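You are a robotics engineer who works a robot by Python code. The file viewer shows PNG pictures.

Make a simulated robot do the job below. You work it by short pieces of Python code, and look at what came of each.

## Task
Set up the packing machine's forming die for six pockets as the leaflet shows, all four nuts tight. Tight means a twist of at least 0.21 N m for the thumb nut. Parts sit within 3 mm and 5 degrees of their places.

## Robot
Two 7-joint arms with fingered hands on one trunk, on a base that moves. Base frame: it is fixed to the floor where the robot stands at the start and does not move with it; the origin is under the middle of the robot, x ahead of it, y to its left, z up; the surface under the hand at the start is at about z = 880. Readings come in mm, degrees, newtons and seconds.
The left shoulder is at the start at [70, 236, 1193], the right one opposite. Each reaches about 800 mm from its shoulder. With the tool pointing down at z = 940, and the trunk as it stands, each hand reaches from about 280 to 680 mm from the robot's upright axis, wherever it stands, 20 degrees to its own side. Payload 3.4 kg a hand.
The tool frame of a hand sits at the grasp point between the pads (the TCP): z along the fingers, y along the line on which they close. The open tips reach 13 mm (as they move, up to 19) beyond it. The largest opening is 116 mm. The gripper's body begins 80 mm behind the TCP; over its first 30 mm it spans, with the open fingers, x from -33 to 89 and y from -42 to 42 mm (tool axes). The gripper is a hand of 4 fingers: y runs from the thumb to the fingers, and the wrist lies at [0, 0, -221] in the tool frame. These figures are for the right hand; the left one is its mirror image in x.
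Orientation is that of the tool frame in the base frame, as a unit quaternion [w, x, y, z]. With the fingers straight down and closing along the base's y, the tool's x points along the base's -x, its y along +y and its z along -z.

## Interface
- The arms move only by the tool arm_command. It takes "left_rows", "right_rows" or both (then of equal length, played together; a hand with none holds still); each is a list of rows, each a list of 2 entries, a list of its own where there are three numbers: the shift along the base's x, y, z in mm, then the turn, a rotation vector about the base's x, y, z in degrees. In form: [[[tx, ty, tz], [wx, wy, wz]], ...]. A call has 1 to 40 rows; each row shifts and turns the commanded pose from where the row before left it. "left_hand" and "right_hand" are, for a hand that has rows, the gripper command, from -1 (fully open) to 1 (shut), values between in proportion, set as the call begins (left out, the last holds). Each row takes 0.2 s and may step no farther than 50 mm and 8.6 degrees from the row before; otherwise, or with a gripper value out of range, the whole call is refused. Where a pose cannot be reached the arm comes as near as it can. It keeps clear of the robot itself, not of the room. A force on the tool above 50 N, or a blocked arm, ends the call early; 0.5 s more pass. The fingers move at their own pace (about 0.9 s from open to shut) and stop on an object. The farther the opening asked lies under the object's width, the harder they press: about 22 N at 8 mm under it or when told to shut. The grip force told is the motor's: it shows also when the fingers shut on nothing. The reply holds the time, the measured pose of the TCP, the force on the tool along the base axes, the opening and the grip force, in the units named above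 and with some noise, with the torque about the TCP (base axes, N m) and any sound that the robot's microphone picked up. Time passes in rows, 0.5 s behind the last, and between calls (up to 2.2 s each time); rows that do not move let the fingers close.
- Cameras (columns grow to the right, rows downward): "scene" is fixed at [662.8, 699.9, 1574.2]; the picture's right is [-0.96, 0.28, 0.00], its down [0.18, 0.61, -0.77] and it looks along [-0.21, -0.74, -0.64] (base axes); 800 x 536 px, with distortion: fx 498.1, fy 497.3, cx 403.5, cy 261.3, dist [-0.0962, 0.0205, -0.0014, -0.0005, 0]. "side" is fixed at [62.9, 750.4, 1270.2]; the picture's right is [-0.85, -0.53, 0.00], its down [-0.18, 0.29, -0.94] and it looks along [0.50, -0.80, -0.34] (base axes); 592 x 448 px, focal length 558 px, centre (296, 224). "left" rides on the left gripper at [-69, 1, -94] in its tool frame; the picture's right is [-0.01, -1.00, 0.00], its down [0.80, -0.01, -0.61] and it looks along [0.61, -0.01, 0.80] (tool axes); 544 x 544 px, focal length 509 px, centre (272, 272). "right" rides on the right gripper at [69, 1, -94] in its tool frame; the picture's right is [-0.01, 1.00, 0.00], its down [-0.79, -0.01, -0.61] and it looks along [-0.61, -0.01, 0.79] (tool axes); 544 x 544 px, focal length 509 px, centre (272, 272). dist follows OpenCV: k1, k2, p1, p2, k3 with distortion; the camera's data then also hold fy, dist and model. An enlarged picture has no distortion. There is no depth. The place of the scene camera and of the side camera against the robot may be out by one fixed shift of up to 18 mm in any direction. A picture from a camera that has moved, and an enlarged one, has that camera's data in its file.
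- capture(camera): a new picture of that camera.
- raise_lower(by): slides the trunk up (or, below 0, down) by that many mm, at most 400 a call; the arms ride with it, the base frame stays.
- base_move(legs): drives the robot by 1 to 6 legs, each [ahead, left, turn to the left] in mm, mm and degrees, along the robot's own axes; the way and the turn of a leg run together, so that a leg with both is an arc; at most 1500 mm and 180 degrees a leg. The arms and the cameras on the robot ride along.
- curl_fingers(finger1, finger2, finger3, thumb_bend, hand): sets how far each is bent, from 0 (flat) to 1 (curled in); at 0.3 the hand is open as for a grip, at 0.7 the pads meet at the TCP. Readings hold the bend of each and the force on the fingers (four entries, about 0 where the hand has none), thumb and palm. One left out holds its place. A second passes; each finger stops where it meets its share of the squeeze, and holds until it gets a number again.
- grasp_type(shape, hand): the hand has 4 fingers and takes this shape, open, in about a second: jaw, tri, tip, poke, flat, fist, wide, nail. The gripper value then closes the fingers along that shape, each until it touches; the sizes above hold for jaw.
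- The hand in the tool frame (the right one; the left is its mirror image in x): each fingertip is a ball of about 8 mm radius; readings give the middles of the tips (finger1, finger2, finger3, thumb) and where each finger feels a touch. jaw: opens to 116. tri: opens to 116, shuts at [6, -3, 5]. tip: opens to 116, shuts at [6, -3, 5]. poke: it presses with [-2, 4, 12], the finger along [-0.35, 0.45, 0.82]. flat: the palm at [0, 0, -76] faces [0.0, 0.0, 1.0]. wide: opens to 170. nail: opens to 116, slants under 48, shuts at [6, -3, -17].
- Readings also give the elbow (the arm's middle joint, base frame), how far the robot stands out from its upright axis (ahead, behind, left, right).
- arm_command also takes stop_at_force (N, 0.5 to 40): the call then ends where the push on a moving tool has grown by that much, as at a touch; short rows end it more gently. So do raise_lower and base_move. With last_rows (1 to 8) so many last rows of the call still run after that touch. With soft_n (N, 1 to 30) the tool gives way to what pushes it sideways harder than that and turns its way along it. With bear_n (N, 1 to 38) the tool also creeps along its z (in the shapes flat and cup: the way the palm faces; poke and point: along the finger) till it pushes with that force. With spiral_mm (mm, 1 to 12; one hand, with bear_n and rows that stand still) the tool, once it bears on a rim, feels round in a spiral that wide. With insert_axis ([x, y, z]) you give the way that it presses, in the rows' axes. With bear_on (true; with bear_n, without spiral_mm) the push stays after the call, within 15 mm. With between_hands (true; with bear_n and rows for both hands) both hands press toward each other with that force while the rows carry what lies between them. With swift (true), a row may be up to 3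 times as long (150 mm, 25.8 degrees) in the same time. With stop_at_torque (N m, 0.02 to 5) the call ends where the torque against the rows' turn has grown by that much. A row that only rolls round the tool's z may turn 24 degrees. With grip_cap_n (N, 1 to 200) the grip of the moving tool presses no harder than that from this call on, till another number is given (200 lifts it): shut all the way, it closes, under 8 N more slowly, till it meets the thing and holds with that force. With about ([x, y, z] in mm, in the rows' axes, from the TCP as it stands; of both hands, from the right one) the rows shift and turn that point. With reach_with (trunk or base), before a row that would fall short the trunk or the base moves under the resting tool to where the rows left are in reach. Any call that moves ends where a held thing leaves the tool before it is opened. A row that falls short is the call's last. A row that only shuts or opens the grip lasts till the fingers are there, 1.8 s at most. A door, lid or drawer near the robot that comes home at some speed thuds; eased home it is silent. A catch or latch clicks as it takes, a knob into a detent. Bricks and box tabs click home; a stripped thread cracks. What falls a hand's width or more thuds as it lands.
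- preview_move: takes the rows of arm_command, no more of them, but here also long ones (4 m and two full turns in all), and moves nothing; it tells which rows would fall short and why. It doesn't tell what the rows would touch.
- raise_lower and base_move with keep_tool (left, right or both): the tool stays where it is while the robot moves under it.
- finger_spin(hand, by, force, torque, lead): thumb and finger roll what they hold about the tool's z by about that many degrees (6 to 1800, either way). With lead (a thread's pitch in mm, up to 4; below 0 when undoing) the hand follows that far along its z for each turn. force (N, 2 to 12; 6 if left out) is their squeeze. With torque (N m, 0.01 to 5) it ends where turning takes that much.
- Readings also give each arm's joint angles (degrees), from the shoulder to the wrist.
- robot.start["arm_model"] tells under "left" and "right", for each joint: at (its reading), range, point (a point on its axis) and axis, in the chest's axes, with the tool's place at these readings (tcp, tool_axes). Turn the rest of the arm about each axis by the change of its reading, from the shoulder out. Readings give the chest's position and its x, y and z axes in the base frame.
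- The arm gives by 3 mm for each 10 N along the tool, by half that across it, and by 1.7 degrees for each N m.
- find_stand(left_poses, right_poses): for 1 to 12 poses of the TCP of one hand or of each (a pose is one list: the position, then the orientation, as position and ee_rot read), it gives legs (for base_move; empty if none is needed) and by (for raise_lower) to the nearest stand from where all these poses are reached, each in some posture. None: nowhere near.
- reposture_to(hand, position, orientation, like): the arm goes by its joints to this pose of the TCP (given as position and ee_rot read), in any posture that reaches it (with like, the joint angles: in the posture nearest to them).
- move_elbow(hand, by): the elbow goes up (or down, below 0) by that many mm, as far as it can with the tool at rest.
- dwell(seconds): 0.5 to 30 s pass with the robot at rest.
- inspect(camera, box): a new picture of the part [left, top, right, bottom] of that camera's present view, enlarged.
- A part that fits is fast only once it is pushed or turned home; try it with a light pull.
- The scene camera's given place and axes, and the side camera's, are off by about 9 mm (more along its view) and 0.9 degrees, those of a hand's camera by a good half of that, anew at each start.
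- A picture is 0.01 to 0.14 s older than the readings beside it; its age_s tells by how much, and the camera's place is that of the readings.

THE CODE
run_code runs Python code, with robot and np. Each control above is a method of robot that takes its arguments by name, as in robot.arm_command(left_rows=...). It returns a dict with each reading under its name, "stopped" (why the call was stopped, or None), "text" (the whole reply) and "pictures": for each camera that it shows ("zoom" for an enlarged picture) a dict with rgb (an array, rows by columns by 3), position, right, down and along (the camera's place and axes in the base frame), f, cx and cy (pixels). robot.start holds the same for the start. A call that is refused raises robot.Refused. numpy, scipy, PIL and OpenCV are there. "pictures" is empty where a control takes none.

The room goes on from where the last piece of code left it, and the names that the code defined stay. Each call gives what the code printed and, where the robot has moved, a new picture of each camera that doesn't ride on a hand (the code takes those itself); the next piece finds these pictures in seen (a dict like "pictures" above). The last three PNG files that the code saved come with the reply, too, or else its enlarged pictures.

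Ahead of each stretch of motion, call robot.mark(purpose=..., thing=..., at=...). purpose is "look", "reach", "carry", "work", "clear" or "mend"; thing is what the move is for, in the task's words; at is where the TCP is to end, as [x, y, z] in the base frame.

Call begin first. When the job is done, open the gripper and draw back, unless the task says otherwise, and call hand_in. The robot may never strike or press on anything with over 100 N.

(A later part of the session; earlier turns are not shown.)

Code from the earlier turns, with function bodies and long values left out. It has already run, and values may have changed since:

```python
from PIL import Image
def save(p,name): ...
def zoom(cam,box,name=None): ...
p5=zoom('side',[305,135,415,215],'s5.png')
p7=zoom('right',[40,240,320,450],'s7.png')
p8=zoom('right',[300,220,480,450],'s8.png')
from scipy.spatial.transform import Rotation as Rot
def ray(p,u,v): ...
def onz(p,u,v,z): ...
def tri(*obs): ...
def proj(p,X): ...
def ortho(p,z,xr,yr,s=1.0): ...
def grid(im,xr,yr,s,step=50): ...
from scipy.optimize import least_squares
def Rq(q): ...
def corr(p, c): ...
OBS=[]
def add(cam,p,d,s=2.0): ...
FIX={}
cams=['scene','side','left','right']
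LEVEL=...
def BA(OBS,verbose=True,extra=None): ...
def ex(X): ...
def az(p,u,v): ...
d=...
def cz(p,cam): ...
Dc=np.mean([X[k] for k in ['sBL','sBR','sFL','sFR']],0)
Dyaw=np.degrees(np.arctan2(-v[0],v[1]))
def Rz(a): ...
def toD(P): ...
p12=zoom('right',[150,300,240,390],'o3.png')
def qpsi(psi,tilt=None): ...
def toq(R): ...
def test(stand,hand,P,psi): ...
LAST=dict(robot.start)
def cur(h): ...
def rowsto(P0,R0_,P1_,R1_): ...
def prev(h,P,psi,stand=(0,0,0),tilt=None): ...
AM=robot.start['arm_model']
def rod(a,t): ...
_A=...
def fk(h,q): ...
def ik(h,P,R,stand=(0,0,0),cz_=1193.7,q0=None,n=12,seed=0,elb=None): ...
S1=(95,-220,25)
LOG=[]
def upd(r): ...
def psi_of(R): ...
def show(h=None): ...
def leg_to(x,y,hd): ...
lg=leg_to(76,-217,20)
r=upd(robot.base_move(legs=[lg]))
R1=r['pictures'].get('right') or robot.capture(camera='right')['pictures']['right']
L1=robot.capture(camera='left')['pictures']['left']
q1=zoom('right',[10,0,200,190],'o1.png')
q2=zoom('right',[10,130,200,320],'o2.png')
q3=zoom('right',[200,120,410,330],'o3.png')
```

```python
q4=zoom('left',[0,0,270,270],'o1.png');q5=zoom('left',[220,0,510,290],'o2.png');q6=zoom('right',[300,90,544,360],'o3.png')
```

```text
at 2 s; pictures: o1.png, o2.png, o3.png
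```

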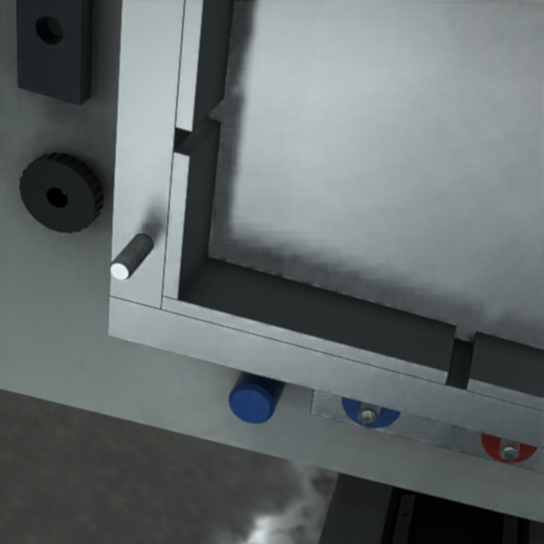

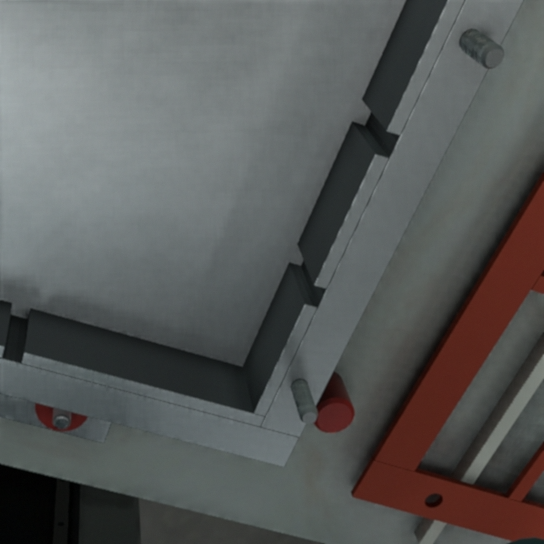

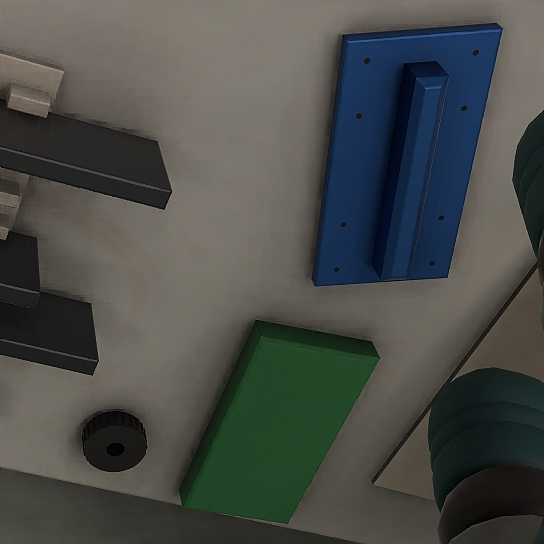

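```python
add('right',q1,dict(d1mn=(28,274),d1mf=(29,305),d1mb=(95,218),nC=(345,23),cmn=(53,490),cmf=(53,517)),1.5)
add('right',q2,dict(cmn=(53,120),cmf=(53,146),d2mn=(33,199),d2mf=(33,223),b2r=(204,358)),1.5)
add('right',q3,dict(d1pn=(413,167),d1pf=(404,192),d1pb=(394,103),cpn=(243,298),cpf=(236,320),d2pn=(319,387),d2pf=(310,405),b2l=(114,441),nD=(339,500)),1.5)
add('right',p7,dict(d1mn=(22,304),d1mf=(25,312),d1mb=(50,242),d1pb=(500,222),d1pn=(503,283),d1pf=(503,293),cmn=(65,375),cmf=(68,383),cpn=(444,359),cpf=(444,368),d2mn=(70,405),d2mf=(73,412),d2pn=(509,387),d2pf=(508,395)),1.5)
add('side',p5,dict(d1pn=(247,208),d1pf=(231,206),d1pb=(246,301),d1mn=(433,105),cpn=(165,178),cpf=(151,177),cmn=(329,97),d2mn=(288,91)),2)
add('left',q4,dict(b1f=(49,30),nA=(57,197),sFL=(120,270),dFL=(109,334),capB=(252,404),nipB=(368,415),nipR=(510,452)),1.5)
add('left',q5,dict(sBR=(493,57),sFR=(310,416),dFR=(284,466),capR=(335,415),nipR=(62,421),fh_fn=(434,500)),1.5)
add('right',q6,{f'B3_{i}':uv for i,uv in enumerate([(367,61),(476,53),(359,116),(464,108),(343,225),(441,217),(337,269),(432,263)])},1.2)
add('right',p8,{f'B3_{i}':uv for i,uv in enumerate([(209,131),(308,97),(226,170),(323,138),(260,249),(353,220),(274,283),(365,255)])},1.2)
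LEVEL+= [['d1mn','d1mf','d1pn','d1pf','d2mn','d2mf','d2pn','d2pf'],['cmn','cmf','cpn','cpf'],['d1mb','d1pb'],[f'B3_{i}' for i in range(8)]]
C,X=BA(OBS,extra=ex)
for n in X:
    if n not in FIX: print(n,X[n])
print(d('sBL','sBR'),d('sBL','sFL'),d('dBL','dBR'),d('dBL','dFL'))
print('capR',onz(cz(q5,'left'),335,415,X['capB'][2]))
```

```text
scene [-6.2, 8.66, -6.49, -0.24, -0.46, 0.37]
side [-10.59, 12.83, -10.66, 0.3, 0.06, 0.53]
left [2.35, -1.06, -5.51, -0.12, 0.08, -0.05]
right [2.29, -0.06, -0.46, -0.29, -0.29, -0.1]
rms 0.38252408074586264
B3_0 [ 590.6 -345.7  886.1]
B3_1 [ 574.3 -308.8  886. ]
B3_2 [ 610.8 -336.8  886. ]
B3_3 [ 594.5 -300.   886. ]
B3_4 [ 655.3 -317.4  886. ]
B3_5 [ 638.6 -280.6  886. ]
B3_6 [ 675.4 -308.6  886.1]
B3_7 [ 659.1 -271.6  886. ]
b1f [349.3   6.4 890.8]
b2l [ 799.9 -449.4  890.8]
b2r [ 808.9 -600.   890.8]
capB [225.4 -97.5 908.2]
cmf [ 722.4 -636.3  928.6]
cmn [ 714.8 -636.6  928.6]
cpf [ 711.1 -436.   928.6]
cpn [ 703.2 -436.5  928.6]
d1mb [ 660.1 -644.9  885.5]
d1mf [ 667.3 -644.5  928.5]
d1mn [ 660.1 -644.9  928.5]
d1pb [ 646.3 -406.7  885.6]
d1pf [ 653.9 -406.   928.5]
d1pn [ 646.1 -406.7  928.5]
d2mf [ 747.8 -640.1  928.5]
d2mn [ 740.4 -640.4  928.5]
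d2pf [ 734.3 -401.8  928.5]
d2pn [ 726.7 -401.8  928.5]
dBL [495.6 -27.8 938.1]
dBR [ 511.6 -306.7  938.1]
dFL [256.8 -40.7 938.1]
dFR [ 273.3 -320.6  938.1]
fh_bf [ 520.5 -568.7  895.5]
fh_bn [ 514.9 -418.   895.5]
fh_ff [ 263.4 -578.6  895.5]
fh_fn [ 257.3 -428.8  895.5]
nA [285.5  -2.  893.4]
nB [239.5 100.7 893.4]
nC [ 593.  -591.3  893.3]
nD [ 797.1 -361.1  893.3]
nipB [ 242.3 -148.7  915.5]
nipR [ 246.4 -215.3  915.5]
sBL [451.5 -40.4 965.3]
sBR [ 467.2 -297.2  965.3]
sFL [301.  -49.6 965.3]
sFR [ 316.6 -306.4  965.2]
Traceback (most recent call last):
  File "code20", line 15, in <module>
    print(d('sBL','sBR'),d('sBL','sFL'),d('dBL','dBR'),d('dBL','dFL'))
          ~^^^^^^^^^^^^^
TypeError: 'numpy.ndarray' object is not callable
at 2 s; pictures: none, as the robot has not moved
```

```python
def dist(a,b): return np.linalg.norm(X[a]-X[b])
print(dist('sBL','sBR'),dist('sBL','sFL'),dist('dBL','dBR'),dist('dBL','dFL'))
print('capR',onz(cz(q5,'left'),335,415,X['capB'][2]))
def stand(): return tuple(LAST['robot x, y, heading'])
H=(656.8,-525.5,1010)
sols=ik('right',H,qpsi(-86.67),stand(),q0=[85,78,-90,90,90,-85,25],n=1);print(sols)
like=[float(v) for v in sols[0][0]]
print(like)
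```

```text
257.28922185758915 150.85790206661258 279.42741040842145 239.17464393236614
capR [ 293.5 -344.2  908.2]
[(array([ 89.2,  81.1, -82.9,  89.8,  90. , -96.4,  25.1]), np.float64(18.573411582152815), array([ 141.1, -500.9, 1197.5]))]
[89.20357579460071, 81.06422836540308, -82.8903240726054, 89.81997050044009, 89.97996790210712, -96.42658841784719, 25.114845255034815]
at 2 s; pictures: none, as the robot has not moved
```

```python
r=upd(robot.reposture_to(hand='right',position=list(H),orientation=toq(qpsi(-86.67)),like=[100,80,-98,90,90,-85,25]));show('right')
def cap(c,name=None):
    p=robot.capture(camera=c)['pictures'][c]
    if name: save(p,name)
    return p
R2=cap('right','o1.png')
```

```text
right [ 658.5 -525.7 1009.1] psi -86.76 tiltxy [-0.25, 0.24] F [-0.9, 0.3, 0.7] T [0.0, -0.04, -0.01] w 115.8 g 0.1 q [85.0, 81.0, -79.0, 90.0, 90.0, -97.0, 25.0]
t 5.4 stopped None base [76.2, -220.1, 19.7] chest [80.0, -218.7, 1196.6]
at 5 s; pictures: scene, side, o1.png
```

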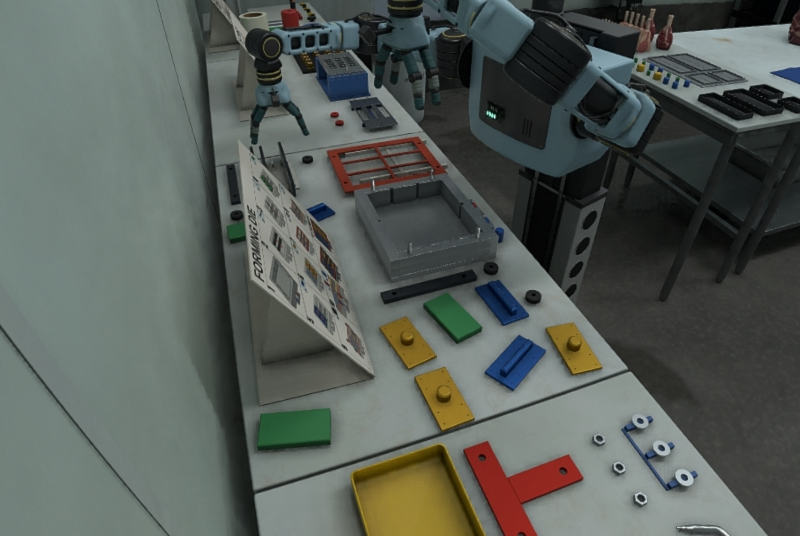

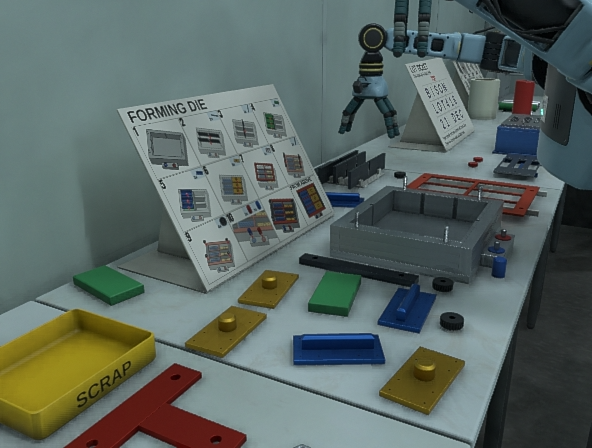

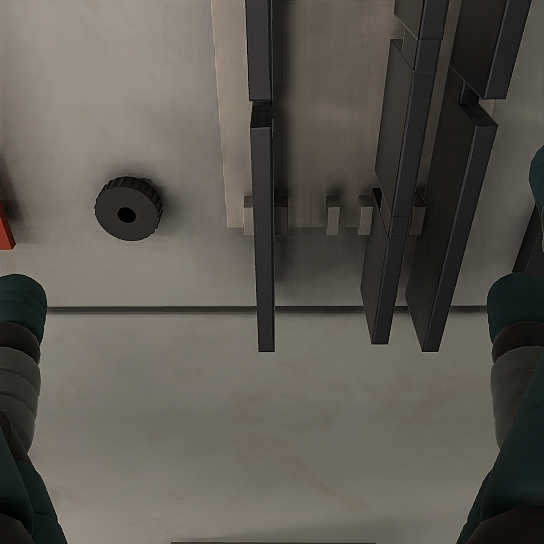

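```python
q7=zoom('right',[235,170,455,390],'o1.png');q8=zoom('right',[230,0,530,200],'o2.png');q9=zoom('right',[0,140,170,310],'o3.png')
```

```text
at 5 s; pictures: o1.png, o2.png, o3.png
```

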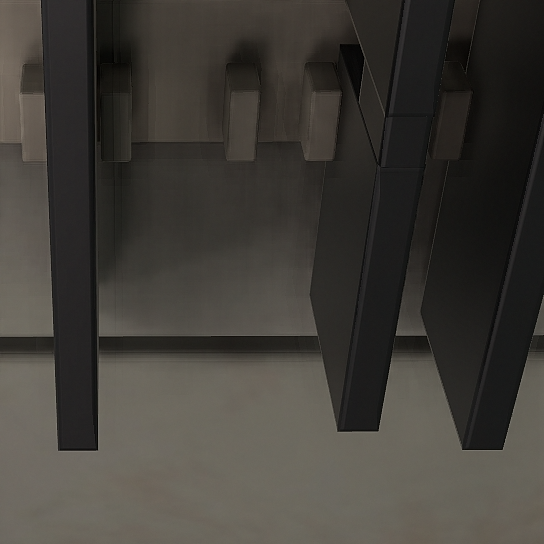

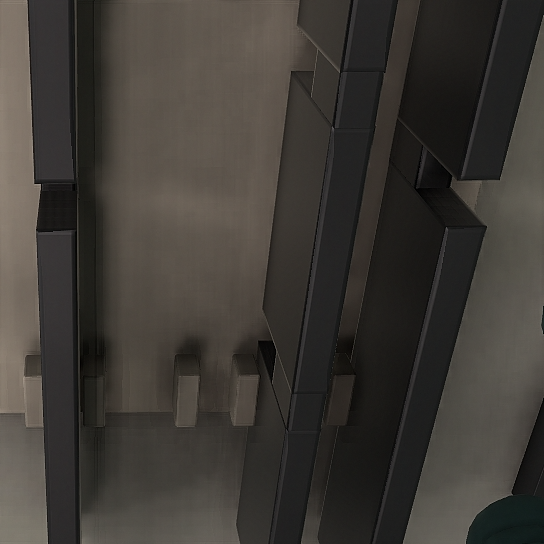

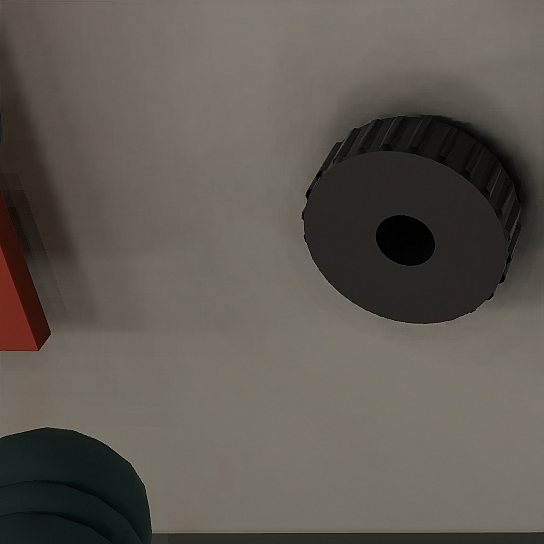

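```python
add('right',q7,dict(d1mn=(58,450),d1mf=(98,450),cmn=(337,431),cmf=(378,431),d2mn=(462,450),d2mf=(503,450)),1.2)
add('right',q9,dict(nC=(405,240)),1.5)
add('right',q8,dict(n1pn=(34,183),n1pf=(76,183),n1mn=(37,232),n1mf=(76,232)),1.2)
add('right',p12,dict(n1mn=(115,335),n1mf=(125,370),n1pn=(174,331),n1pf=(181,367)),3)
add('right',q1,dict(n1mn=(522,403),n1mf=(518,432)),1.5);add('right',q3,dict(n1pn=(15,65),n1pf=(10,92)),1.5)
LEVEL[6]+=['n1pn','n1pf','n1mn','n1mf']
C,X=BA(OBS,extra=ex)
for n in X:
    if n not in FIX and n[0] in 'dncs': print(n,X[n])
print(dist('sBL','sBR'),dist('sBL','sFL'),dist('dBL','dBR'),dist('dBL','dFL'))
from scipy.spatial.transform import Slerp
from scipy.interpolate import PchipInterpolator
def plan(h,wps,step=40.,astep=7.5,ease=True,nmin=1,blend=25.):
    """rows along way points [(P,R),...], corners rounded, slowing at both ends"""
    P0,R0_=cur(h);Ps=[P0]+[np.array(w[0],float) for w in wps];Rs=[R0_]+[w[1] for w in wps]
    DP=[];DR=[];
    for i in range(len(Ps)-1):
        rv=Rot.from_matrix(Rs[i+1]@Rs[i].T).as_rotvec()
        L=max(np.linalg.norm(Ps[i+1]-Ps[i])/step,np.degrees(np.linalg.norm(rv))/astep,1e-3)
        m=max(int(np.ceil(L*20)),1)
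        DP+=[(Ps[i+1]-Ps[i])/m]*m;DR+=[rv/m]*m
    DP=np.array(DP);DR=np.array(DR)
    k=max(int(blend/step*20),1)
    if len(wps)>1 and k>1:
        ker=np.ones(k)/k
        DP=np.stack([np.convolve(DP[:,j],ker) for j in range(3)],1);DR=np.stack([np.convolve(DR[:,j],ker) for j in range(3)],1)
    CP=np.vstack([np.zeros(3),np.cumsum(DP,0)]);CR=np.vstack([np.zeros(3),np.cumsum(DR,0)])
    N=len(DP)/20.
    n=max(int(np.ceil(N+(1.0 if ease and N>1 else 0))),nmin,1)
    w=np.ones(n)
    if ease and n>=3: w[0]=0.55;w[-1]=0.45
    s=np.concatenate([[0],np.cumsum(w)])/w.sum()*len(DP)
    I=lambda A:np.stack([np.interp(s,np.arange(len(A)),A[:,j]) for j in range(3)],1)
    dp=np.diff(I(CP),axis=0);dr=np.diff(I(CR),axis=0)
    Rr=R0_
    for v in dr[:-1]: Rr=Rot.from_rotvec(v).as_matrix()@Rr
    dr[-1]=Rot.from_matrix(Rs[-1]@Rr.T).as_rotvec()
    return [[[float(a) for a in p],[float(a) for a in np.degrees(v)]] for p,v in zip(dp,dr)]
Z=[[0.,0.,0.],[0.,0.,0.]]
def gv(w): return float(np.clip(1-2*w/116.,-1,1))
def go(left=None,right=None,lw=None,rw=None,step=40.,astep=7.5,nmin=1,blend=25.,still=0,check=True,quiet=False,**kw):
    a={}
    T={h:w for h,w in (('left',left),('right',right)) if w is not None}
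    rows={h:plan(h,w,step,astep,nmin=nmin,blend=blend) for h,w in T.items()}
    n=max(len(v) for v in rows.values())
    for h in rows:
        if len(rows[h])<n: rows[h]=plan(h,T[h],step,astep,nmin=n,blend=blend)
        a[h+'_rows']=rows[h]+[Z]*still
    if check:
        pr=robot.preview_move(**a)
        if 'fall short' in pr['text']: print('PREVIEW',pr['text']);raise RuntimeError('short')
    if lw is not None: a['left_hand']=gv(lw)
    if rw is not None: a['right_hand']=gv(rw)
    r=upd(robot.arm_command(**a,**kw))
    if not quiet:
        for h in T: show(h)
        extra=[l for l in r['text'].split('\n') if not l.startswith(('left_','right_','clock','trunk travel','robot x','stands out','chest'))]
        if extra: print(extra)
    return r
for P,psi in [((411,104,1040),105),((411,104,893),105)]:
    print(ik('left',P,qpsi(psi),stand(),q0=LAST['left_joint angles'],n=1))
```

```text
scene [-6.85, 8.38, -6.64, -0.26, -0.43, 0.39]
side [-11.29, 12.7, -9.69, 0.32, 0.08, 0.6]
left [1.67, -1.15, -5.62, -0.1, 0.06, -0.02]
right [3.51, 0.29, -0.77, -0.29, -0.32, -0.07]
rms 0.41098580193523365
capB [225.9 -96.7 908.6]
cmf [ 721.8 -635.2  929.4]
cmn [ 713.9 -635.5  929.4]
cpf [ 710.6 -435.1  929.4]
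cpn [ 702.8 -435.6  929.4]
d1mb [ 659.6 -643.8  886.4]
d1mf [ 667.  -643.5  929.2]
d1mn [ 659.3 -643.7  929.3]
d1pb [ 645.9 -405.8  886.4]
d1pf [ 653.6 -405.1  929.2]
d1pn [ 645.7 -405.8  929.2]
d2mf [ 747.5 -639.2  929.2]
d2mn [ 739.5 -639.4  929.3]
d2pf [ 733.9 -401.   929.2]
d2pn [ 726.4 -400.9  929.2]
dBL [495.8 -27.4 938.6]
dBR [ 511.7 -305.8  938.6]
dFL [257.3 -40.  938.6]
dFR [ 273.5 -319.5  938.6]
n1mf [ 660.7 -528.9  929.2]
n1mn [ 653.  -529.4  929.2]
n1pf [ 660.4 -519.4  929.2]
n1pn [ 652.4 -519.8  929.2]
nA [285.9  -1.3 893.6]
nB [240.1 101.3 893.6]
nC [ 592.8 -590.1  893.5]
nD [ 797.2 -360.2  893.6]
nipB [ 242.7 -147.8  916. ]
nipR [ 246.7 -214.3  916. ]
sBL [451.8 -39.9 965.8]
sBR [ 467.3 -296.3  965.8]
sFL [301.4 -48.9 965.8]
sFR [ 316.8 -305.4  965.8]
256.8899884583734 150.73421673152458 278.88364818059443 238.87604412423536
[(array([ 110.6,   53.3, -101.2,  114. ,  -76.6,   90.2,   54.8]), np.float64(24.807135468346218), array([ 246.6,  439.7, 1253.7]))]
[(array([ 83.4,  53.4, -97. , 113.5, -98.5,  80.5,  56.3]), np.float64(30.521796983864604), array([ 254.9,  439.7, 1168.7]))]
at 5 s; pictures: none, as the robot has not moved
```

```python
r=go(right=[((656.5,-524.5,920),qpsi(-86.72))],left=[((405,95,1030),qpsi(95))],rw=30,step=35)
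R3=cap('right','o1.png');L3=cap('left','o2.png');zoom('side',[330,90,430,190],'o3.png');print(LAST['right_fingertips'])
```

```text
left [ 404.1   95.4 1028.9] psi 94.94 tiltxy [0.0, -0.0] F [-0.3, -0.7, -0.1] T [-0.01, -0.01, 0.04] w 115.8 g 0.2 q [112.0, 54.0, -103.0, 117.0, -77.0, 88.0, 47.0]
t 9.1 stopped None base [76.2, -220.1, 19.7] chest [78.9, -219.2, 1192.4]
right [ 654.  -524.6  921.2] psi -86.76 tiltxy [0.08, 0.08] F [0.0, 0.2, 0.5] T [-0.01, -0.02, 0.01] w 30.7 g 0.0 q [76.0, 82.0, -83.0, 91.0, 88.0, -83.0, 26.0]
t 9.1 stopped None base [76.2, -220.1, 19.7] chest [78.9, -219.2, 1192.4]
["left joints allow a turn about the tool's z of: [220.0, -130.0]", "right joints allow a turn about the tool's z of: [140.0, -190.0]"]
[[19.5, 23.4, 4.5], [-19.1, 22.9, 3.2], [-18.3, -22.5, 4.0], [19.6, -22.6, 4.4]]
at 9 s; pictures: scene, side, o1.png, o2.png, o3.png
```

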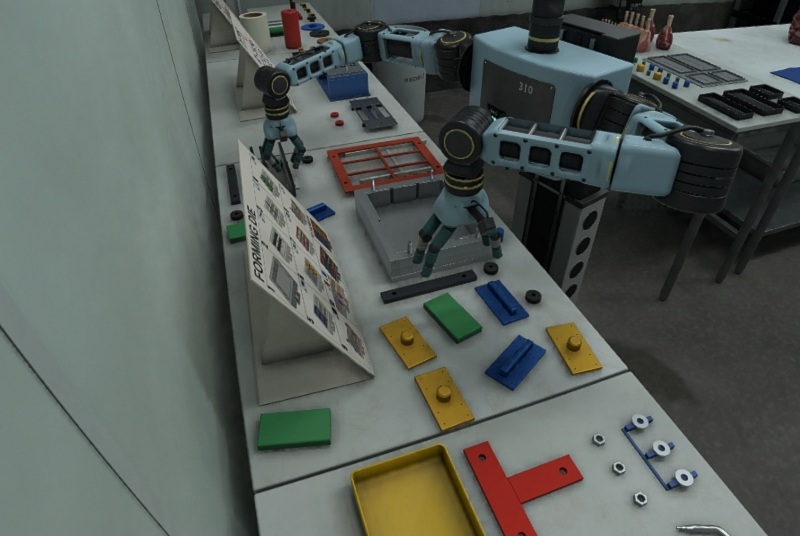

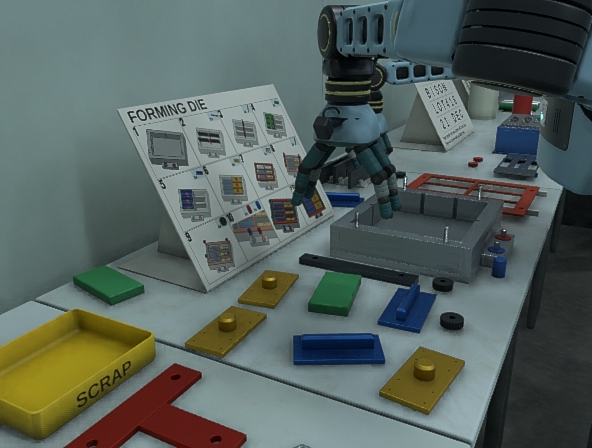

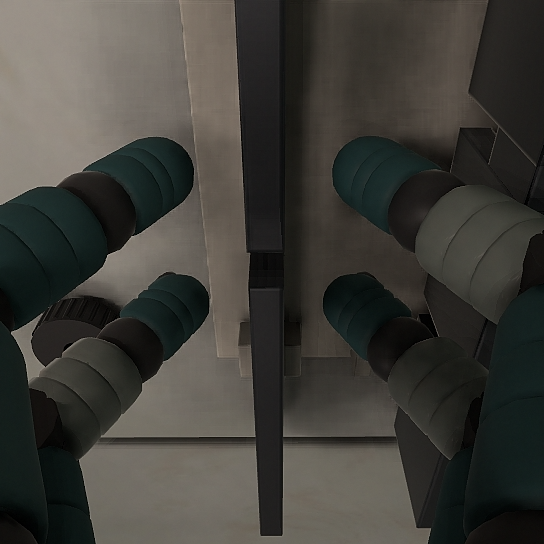

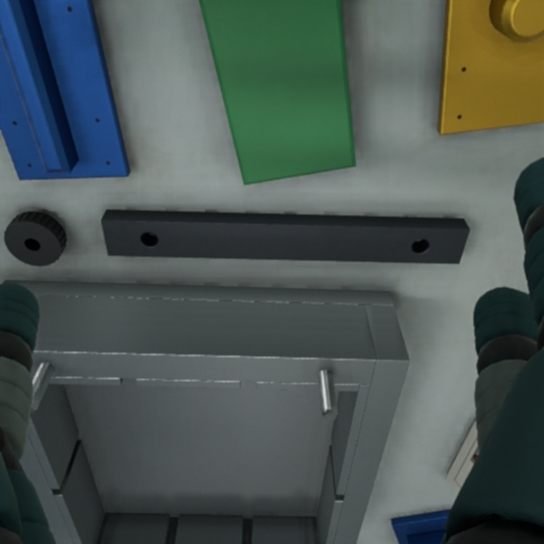

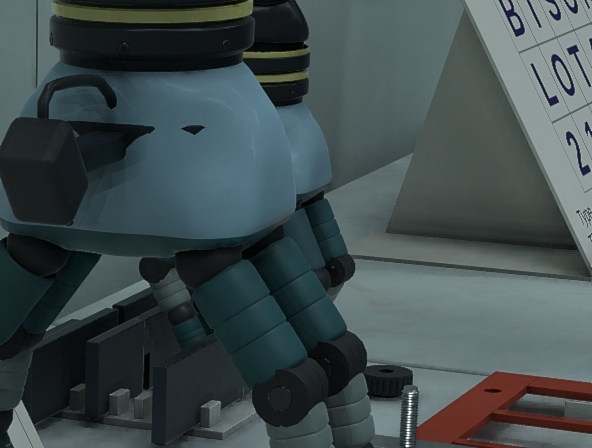

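```python
def totool(p,h,cam=None):
    """camera p (corrected) expressed in the tool frame of the latest reading"""
    P,R=cur(h);q=dict(p);q['position']=R.T@(p['position']-P)
    for k in('right','down','along'): q[k]=R.T@p[k]
    return q
def onx(p,u,v,x):
    o,d_=ray(p,u,v);return o+d_*(x-o[0])/d_[0]
T3=totool(cz(R3,'right'),'right');print(T3['position'],T3['along'],T3['right'])
print(proj(T3,np.array(LAST['right_fingertips'])))
for uv,x in [((368,172),19.5),((425,207),19.5),((500,262),19.5),((160,172),19.6),((95,213),19.6),((350,299),-19),((398,348),-19),((470,420),-19),((183,299),-18.3),((130,350),-18.3)]: print(uv,onx(T3,*uv,x))
q10=zoom('right',[100,110,440,450],'o1.png');q11=zoom('left',[60,330,420,544],'o2.png');q12=zoom('left',[0,0,544,300],'o3.png')
```

```text
[ 67.2   4.5 -95.8] [-0.6 -0.   0.8] [-0.  1.  0.]
[[365.4 162.2]
 [349.  303.3]
 [172.8 299.8]
 [149.7 163.7]]
(368, 172) [19.5 23.3 -0.1]
(425, 207) [ 19.5  31.7 -14.4]
(500, 262) [ 19.5  39.4 -31.4]
(160, 172) [ 19.6 -19.7   0.4]
(95, 213) [ 19.6 -28.6 -15.9]
(350, 299) [-19.   23.3   4.8]
(398, 348) [-19.   32.4 -12.7]
(470, 420) [-19.   43.  -32.7]
(183, 299) [-18.3 -19.9   4.3]
(130, 350) [-18.3 -29.6 -13.7]
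at 9 s; pictures: o1.png, o2.png, o3.png
```

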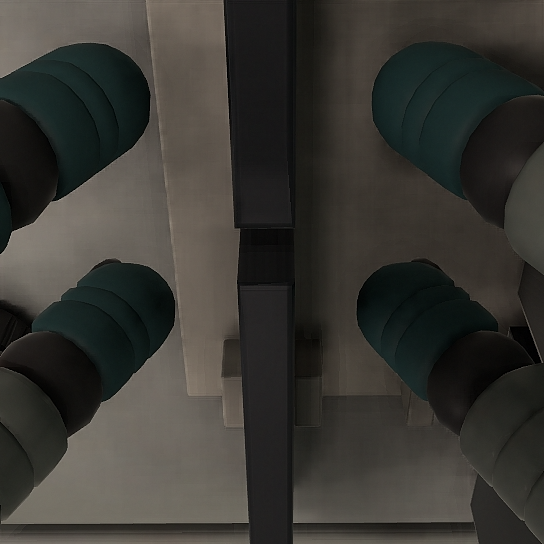

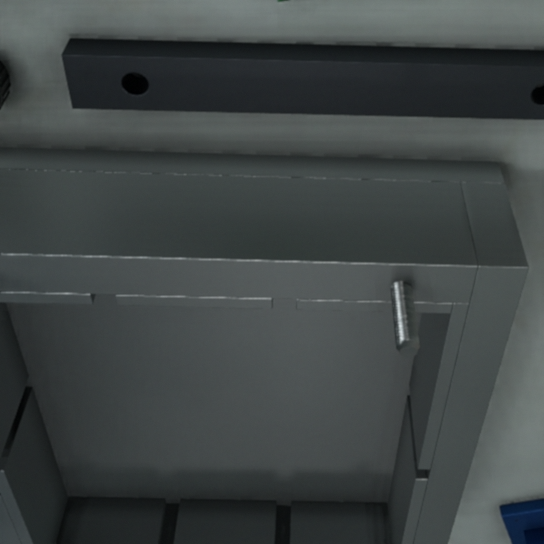

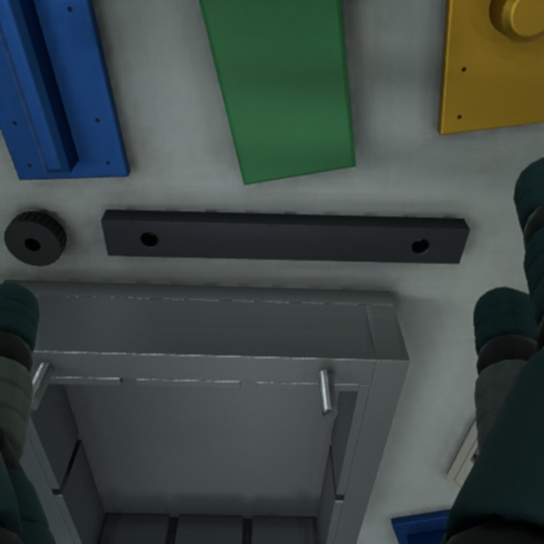

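```python
for i in range(4): print(robot.capture(camera='right')['pictures']['right']['position'].tolist())
TAN=[]
def addtan(h,p,items):
    P,R=cur(h);tips=np.array(LAST[h+'_fingertips'])
    for i,u,v in items: TAN.append((h,p,P+R@tips[i],u,v))
addtan('right',q10,[(0,372,97),(0,424,41),(3,150,95),(3,103,42),(1,357,305),(1,397,262),(2,175,303),(2,132,262)])
add('right',q10,dict(n1pn=(234,229),n1pf=(296,229),n1mn=(237,286),n1mf=(295,286)),1.5)
add('right',R3,dict(d1mn=(260.5,535.5),d1mf=(283,535.5)),0.8)
add('left',q11,dict(b1f=(135,84),dBL=(528,266),sBL=(404,346)),1.5)
add('left',L3,dict(nA=(31.5,244.5),b1b=(420.5,246)),0.8)
LEVEL[4].append('b1b')
def BA(OBS,verbose=True,extra=None,pn=(0.4,0.08)):
    names=sorted({o[2] for o in OBS if o[2] not in FIX})
    X0={}
    for n in names:
        ob=[(o[1],o[3],o[4]) for o in OBS if o[2]==n]
        if len({tuple(np.round(np.array(o[0]['position'])/10)) for o in ob})>1: X0[n]=X[n] if n in X else tri(*ob)[0]
    names=[n for n in names if n in X0]
    use=[o for o in OBS if o[2] in X0 or o[2] in FIX]
    views=[]
    def vid(cam,p):
        if cam in('scene','side'): return -1
        for i,(c,pos,al) in enumerate(views):
            if c==cam and np.linalg.norm(pos-p['position'])<1.0 and np.linalg.norm(al-p['along'])<0.01: return i
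        views.append((cam,np.array(p['position']),np.array(p['along'])));return len(views)-1
    groups={}
    for o in use: groups.setdefault(id(o[1]),(o[0],o[1],vid(o[0],o[1]),[]))[3].append(o)
    nv=len(views);nn=len(names)
    sig={'scene':[10,10,14,.7,.7,.7],'side':[10,10,14,.7,.7,.7],'left':[3,3,4,.35,.35,.35],'right':[3,3,4,.35,.35,.35]}
    def res(x,det=False):
        C={c:x[6*i:6*i+6] for i,c in enumerate(cams)}
        X=dict(FIX);X.update({n:x[24+3*i:27+3*i] for i,n in enumerate(names)})
        V=x[24+3*nn:24+3*nn+6*nv].reshape(-1,6);rad=x[-1]
        r=[];lab=[]
        for cam,p,v,os_ in groups.values():
            q=corr(p,C[cam]+(V[v] if v>=0 else 0))
            e=(proj(q,np.array([X[o[2]] for o in os_]))-np.array([o[3:5] for o in os_]))/np.array([o[5] for o in os_])[:,None]
            r.append(e.ravel());lab+=os_
        t=[]
        for h,p,Q,u,v in TAN:
            o,d_=ray(corr(p,C[h]),u,v);t.append((np.linalg.norm(np.cross(Q-o,d_))-rad)/0.4)
        if det: return C,X,np.concatenate(r).reshape(-1,2),lab,V,rad,t
        r.append(t)
        for c in cams: r.append(C[c]/sig[c])
        r.append((V/([pn[0]]*3+[pn[1]]*3)).ravel());r.append([(rad-8)/0.5])
        for g in LEVEL:
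            z=np.array([X[n][2] for n in g if n in X]); r.append((z-z.mean())/0.2)
        if extra: r.append(extra(X))
        return np.concatenate(r)
    x0=np.concatenate([C[c] for c in cams]+[X0[n] for n in names]+[np.zeros(6*nv),[8.]])
    sol=least_squares(res,x0,loss='soft_l1',x_scale='jac',max_nfev=40)
    C_,X_,r,lab,V,rad,t=res(sol.x,True)
    if verbose:
        for c in cams: print(c,np.round(C_[c],2).tolist())
        print('rms',np.sqrt((r**2).mean()),'rad',rad,np.array(t))
        for v,w in zip(V,views): print(w[0],w[1],np.round(v,2).tolist())
        for o,e in zip(lab,r):
            if np.abs(e).max()>2: print('out',o[0],o[2],e)
    return C_,X_
C,X=BA(OBS,extra=ex)
for n in X:
    if n not in FIX and n[0] in 'dncs': print(n,X[n])
print(dist('sBL','sBR'),dist('sBL','sFL'),dist('dBL','dBR'),dist('dBL','dFL'))
```

```text
[651.1, -457.8, 1016.3]
[651.1, -457.8, 1016.3]
[651.1, -457.8, 1016.3]
[651.1, -457.8, 1016.3]
scene [-4.45, 7.85, 0.35, -0.18, -0.51, 0.27]
side [-8.14, 11.72, -6.16, 0.28, 0.03, 0.43]
left [3.6, -1.89, -3.4, -0.23, 0.09, -0.06]
right [1.79, -0.91, -0.76, -0.34, -0.05, -0.24]
rms 0.39661301152620626 rad 7.982179984201061 [ 0.6 -2.9  0.2 -2.5 -0.3  2.2  1.1 -0.3]
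left [ 412.4  -65.4 1316.2] [0.09, -0.09, 0.06, 0.03, 0.04, -0.01]
right [ 295.7 -429.9 1263.3] [-0.15, 0.04, 0.06, 0.01, -0.02, -0.01]
right [ 501.4 -526.7 1263.6] [0.6, -0.06, 0.17, -0.0, 0.09, 0.03]
left [ 487.2 -143.9 1315.9] [-0.17, 0.14, 0.0, -0.06, -0.07, -0.0]
right [ 655.9 -459.6 1104. ] [-0.26, 0.16, -0.02, -0.02, -0.03, -0.08]
right [ 651.1 -457.8 1016.3] [0.32, 0.42, 0.01, -0.03, 0.01, 0.01]
left [ 397.6  162.8 1124. ] [0.12, -0.08, -0.08, 0.01, 0.02, 0.01]
capB [225.6 -99.  909.5]
cmf [ 720.7 -633.4  929.7]
cmn [ 712.8 -633.8  929.8]
cpf [ 708.9 -434.3  929.8]
cpn [ 701.1 -434.8  929.8]
d1mb [ 658.8 -642.2  887. ]
d1mf [ 666.3 -642.   929.6]
d1mn [ 658.4 -642.3  929.7]
d1pb [ 644.2 -405.3  887. ]
d1pf [ 651.9 -404.7  929.7]
d1pn [ 644.1 -405.4  929.7]
d2mf [ 746.3 -637.3  929.6]
d2mn [ 738.3 -637.6  929.7]
d2pf [ 731.9 -400.1  929.6]
d2pn [ 724.4 -400.1  929.6]
dBL [494.  -28.  939.1]
dBR [ 509.9 -306.3  939.1]
dFL [256.9 -42.6 939.1]
dFR [ 273.2 -320.7  939.1]
n1mf [ 659.4 -528.   929.7]
n1mn [ 651.5 -528.5  929.6]
n1pf [ 658.9 -518.5  929.6]
n1pn [ 650.9 -518.9  929.6]
nA [285.2  -4.2 894.4]
nB [239.5  97.8 894.4]
nC [ 592.1 -589.2  894.3]
nD [ 794.6 -359.1  894.4]
nipB [ 242.5 -149.8  916.8]
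nipR [ 246.5 -216.   916.8]
sBL [450.1 -42.1 965.9]
sBR [ 465.9 -297.1  966. ]
sFL [300.6 -51.3 966. ]
sFR [ 316.4 -306.4  965.9]
255.56536142644555 149.71873834375538 278.78999638804834 237.57467757607176
at 9 s; pictures: none, as the robot has not moved
```

```python
r=upd(robot.arm_command(right_rows=[[[0.8,0.6,0],[0,0,0]],Z,Z],right_hand=1.0));show('right');print(LAST['right_fingertips'],LAST['right_finger forces'])
if LAST['right_width']>3:
    robot.mark(purpose='carry',thing='first long divider',at=[417,-172,930])
    P,R=cur('right')
    r=go(right=[(P+[0,0,40],R)],step=15,stop_at_force=12)
    print(LAST['right_fingertips'],LAST['right_finger forces'])
R4=cap('right','o1.png')
```

```text
right [ 656.5 -523.4  921. ] psi -86.76 tiltxy [0.07, 0.25] F [-0.6, 0.1, -0.1] T [0.05, 0.04, 0.04] w 3.3 g 22.1 q [76.0, 82.0, -83.0, 91.0, 88.0, -83.0, 26.0]
t 11.1 stopped None base [76.2, -220.1, 19.7] chest [78.9, -219.3, 1192.4]
[[19.3, 10.5, 3.3], [-19.1, 11.1, 4.1], [-18.7, -6.8, 3.8], [18.8, -6.2, 4.3]] [19.9, 19.9, 18.8, 0.0, 21.3, 0.0]
right [ 656.1 -523.7  959.6] psi -86.68 tiltxy [0.01, -0.32] F [-0.1, 0.6, -2.5] T [-0.01, -0.03, 0.01] w 3.3 g 21.8 q [79.0, 82.0, -79.0, 92.0, 88.0, -90.0, 26.0]
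t 13.8 stopped None base [76.2, -220.1, 19.7] chest [79.3, -219.4, 1192.4]
["right joints allow a turn about the tool's z of: [140.0, -190.0]"]
[[19.3, 10.5, 3.3], [-19.1, 11.1, 4.1], [-18.7, -6.8, 3.8], [18.8, -6.2, 4.3]] [20.3, 19.8, 19.4, 0.0, 20.7, 0.1]
at 14 s; pictures: scene, side, o1.png
```

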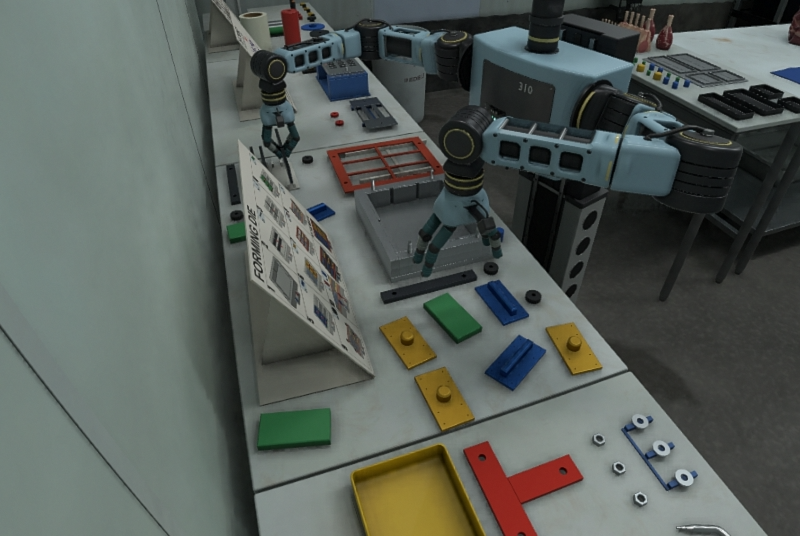

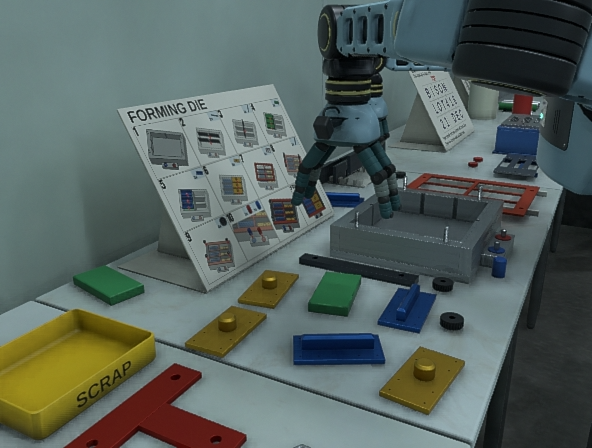

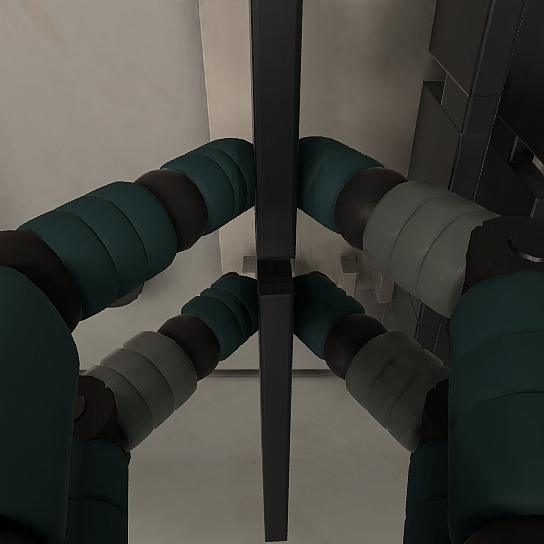

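```python
def setdie():
    global Dc,Dyaw
    Dc=np.mean([X[k] for k in ['sBL','sBR','sFL','sFR']],0)
    v=(X['sBL']+X['sFL']-X['sBR']-X['sFR']);Dyaw=np.degrees(np.arctan2(-v[0],v[1]))
setdie();print(Dc,Dyaw)
def D(x,y,z): return np.array([Dc[0],Dc[1],0])+Rz(Dyaw)@np.array([x,y,z],float)
Rt=qpsi(Dyaw-90)
tg=D(33.5-2.1,0,982)
P,R=cur('right')
r=go(right=[((620,-480,1020),Rt),(D(45,-30,1022),Rt),(tg,Rt)],step=45,blend=60)
R5=cap('right','o1.png');L5=cap('left','o2.png');zoom('scene',[350,150,510,270],'o3.png');print(LAST['right_fingertips'])
```

```text
[ 383.3 -174.2  966. ] 3.541603581090396
right [ 413.2 -171.7  983.9] psi -86.27 tiltxy [0.07, 0.25] F [-0.4, 0.1, -2.6] T [0.01, -0.01, -0.02] w 3.3 g 22.1 q [86.0, 36.0, -84.0, 128.0, 90.0, -95.0, 107.0]
t 17.7 stopped None base [76.2, -220.1, 19.7] chest [78.9, -217.4, 1191.2]
["right joints allow a turn about the tool's z of: [60.0, -280.0]"]
[[19.3, 10.5, 3.3], [-19.1, 11.1, 4.1], [-18.7, -6.8, 3.8], [18.8, -6.2, 4.3]]
at 18 s; pictures: scene, side, o1.png, o2.png, o3.png
```

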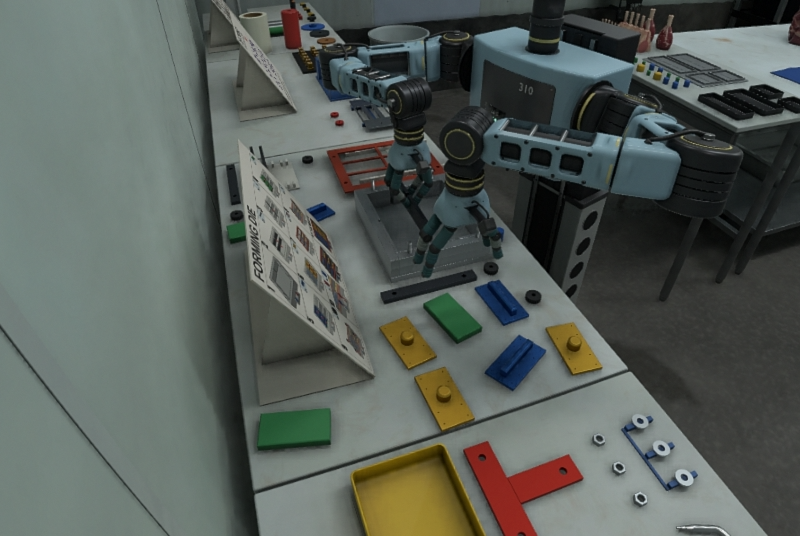

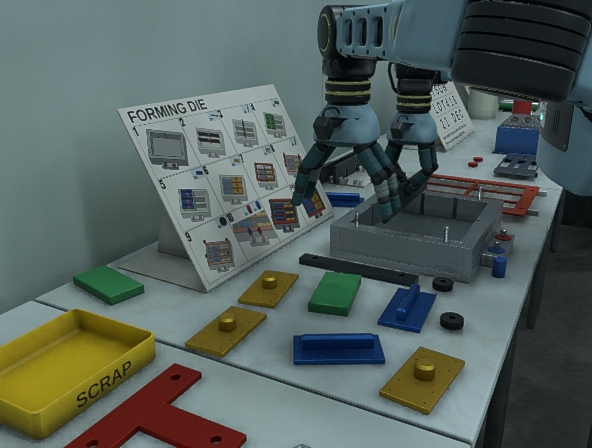

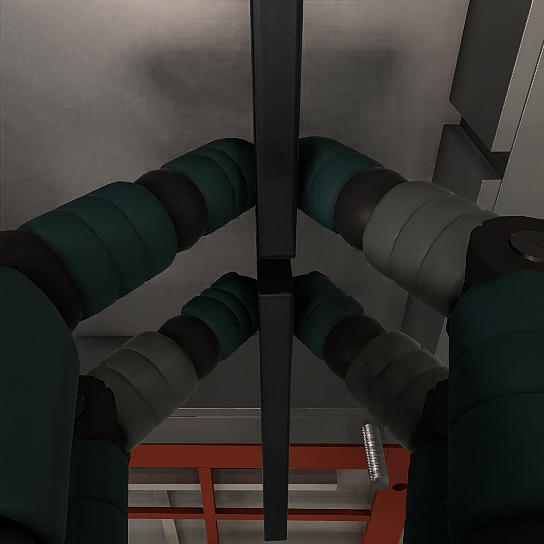

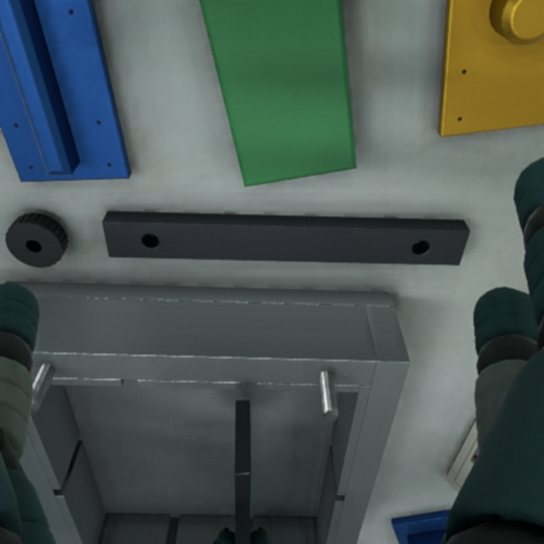

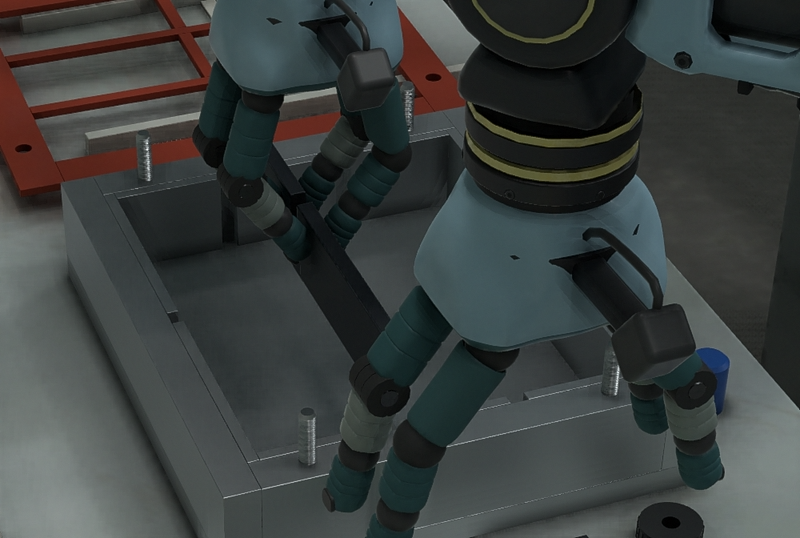

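```python
def bright(p,name,g=0.55):
    a=np.asarray(p['rgb']).astype(float)/255;a=a/np.percentile(a,99.5);Image.fromarray((np.clip(a,0,1)**g*255).astype(np.uint8)).save(name)
q13=zoom('left',[195,370,315,490]);bright(q13,'o1.png')
q14=zoom('right',[225,365,405,544]);bright(q14,'o2.png')
q15=zoom('right',[420,90,544,214]);bright(q15,'o3.png')
```

```text
at 18 s; pictures: o1.png, o2.png, o3.png
```

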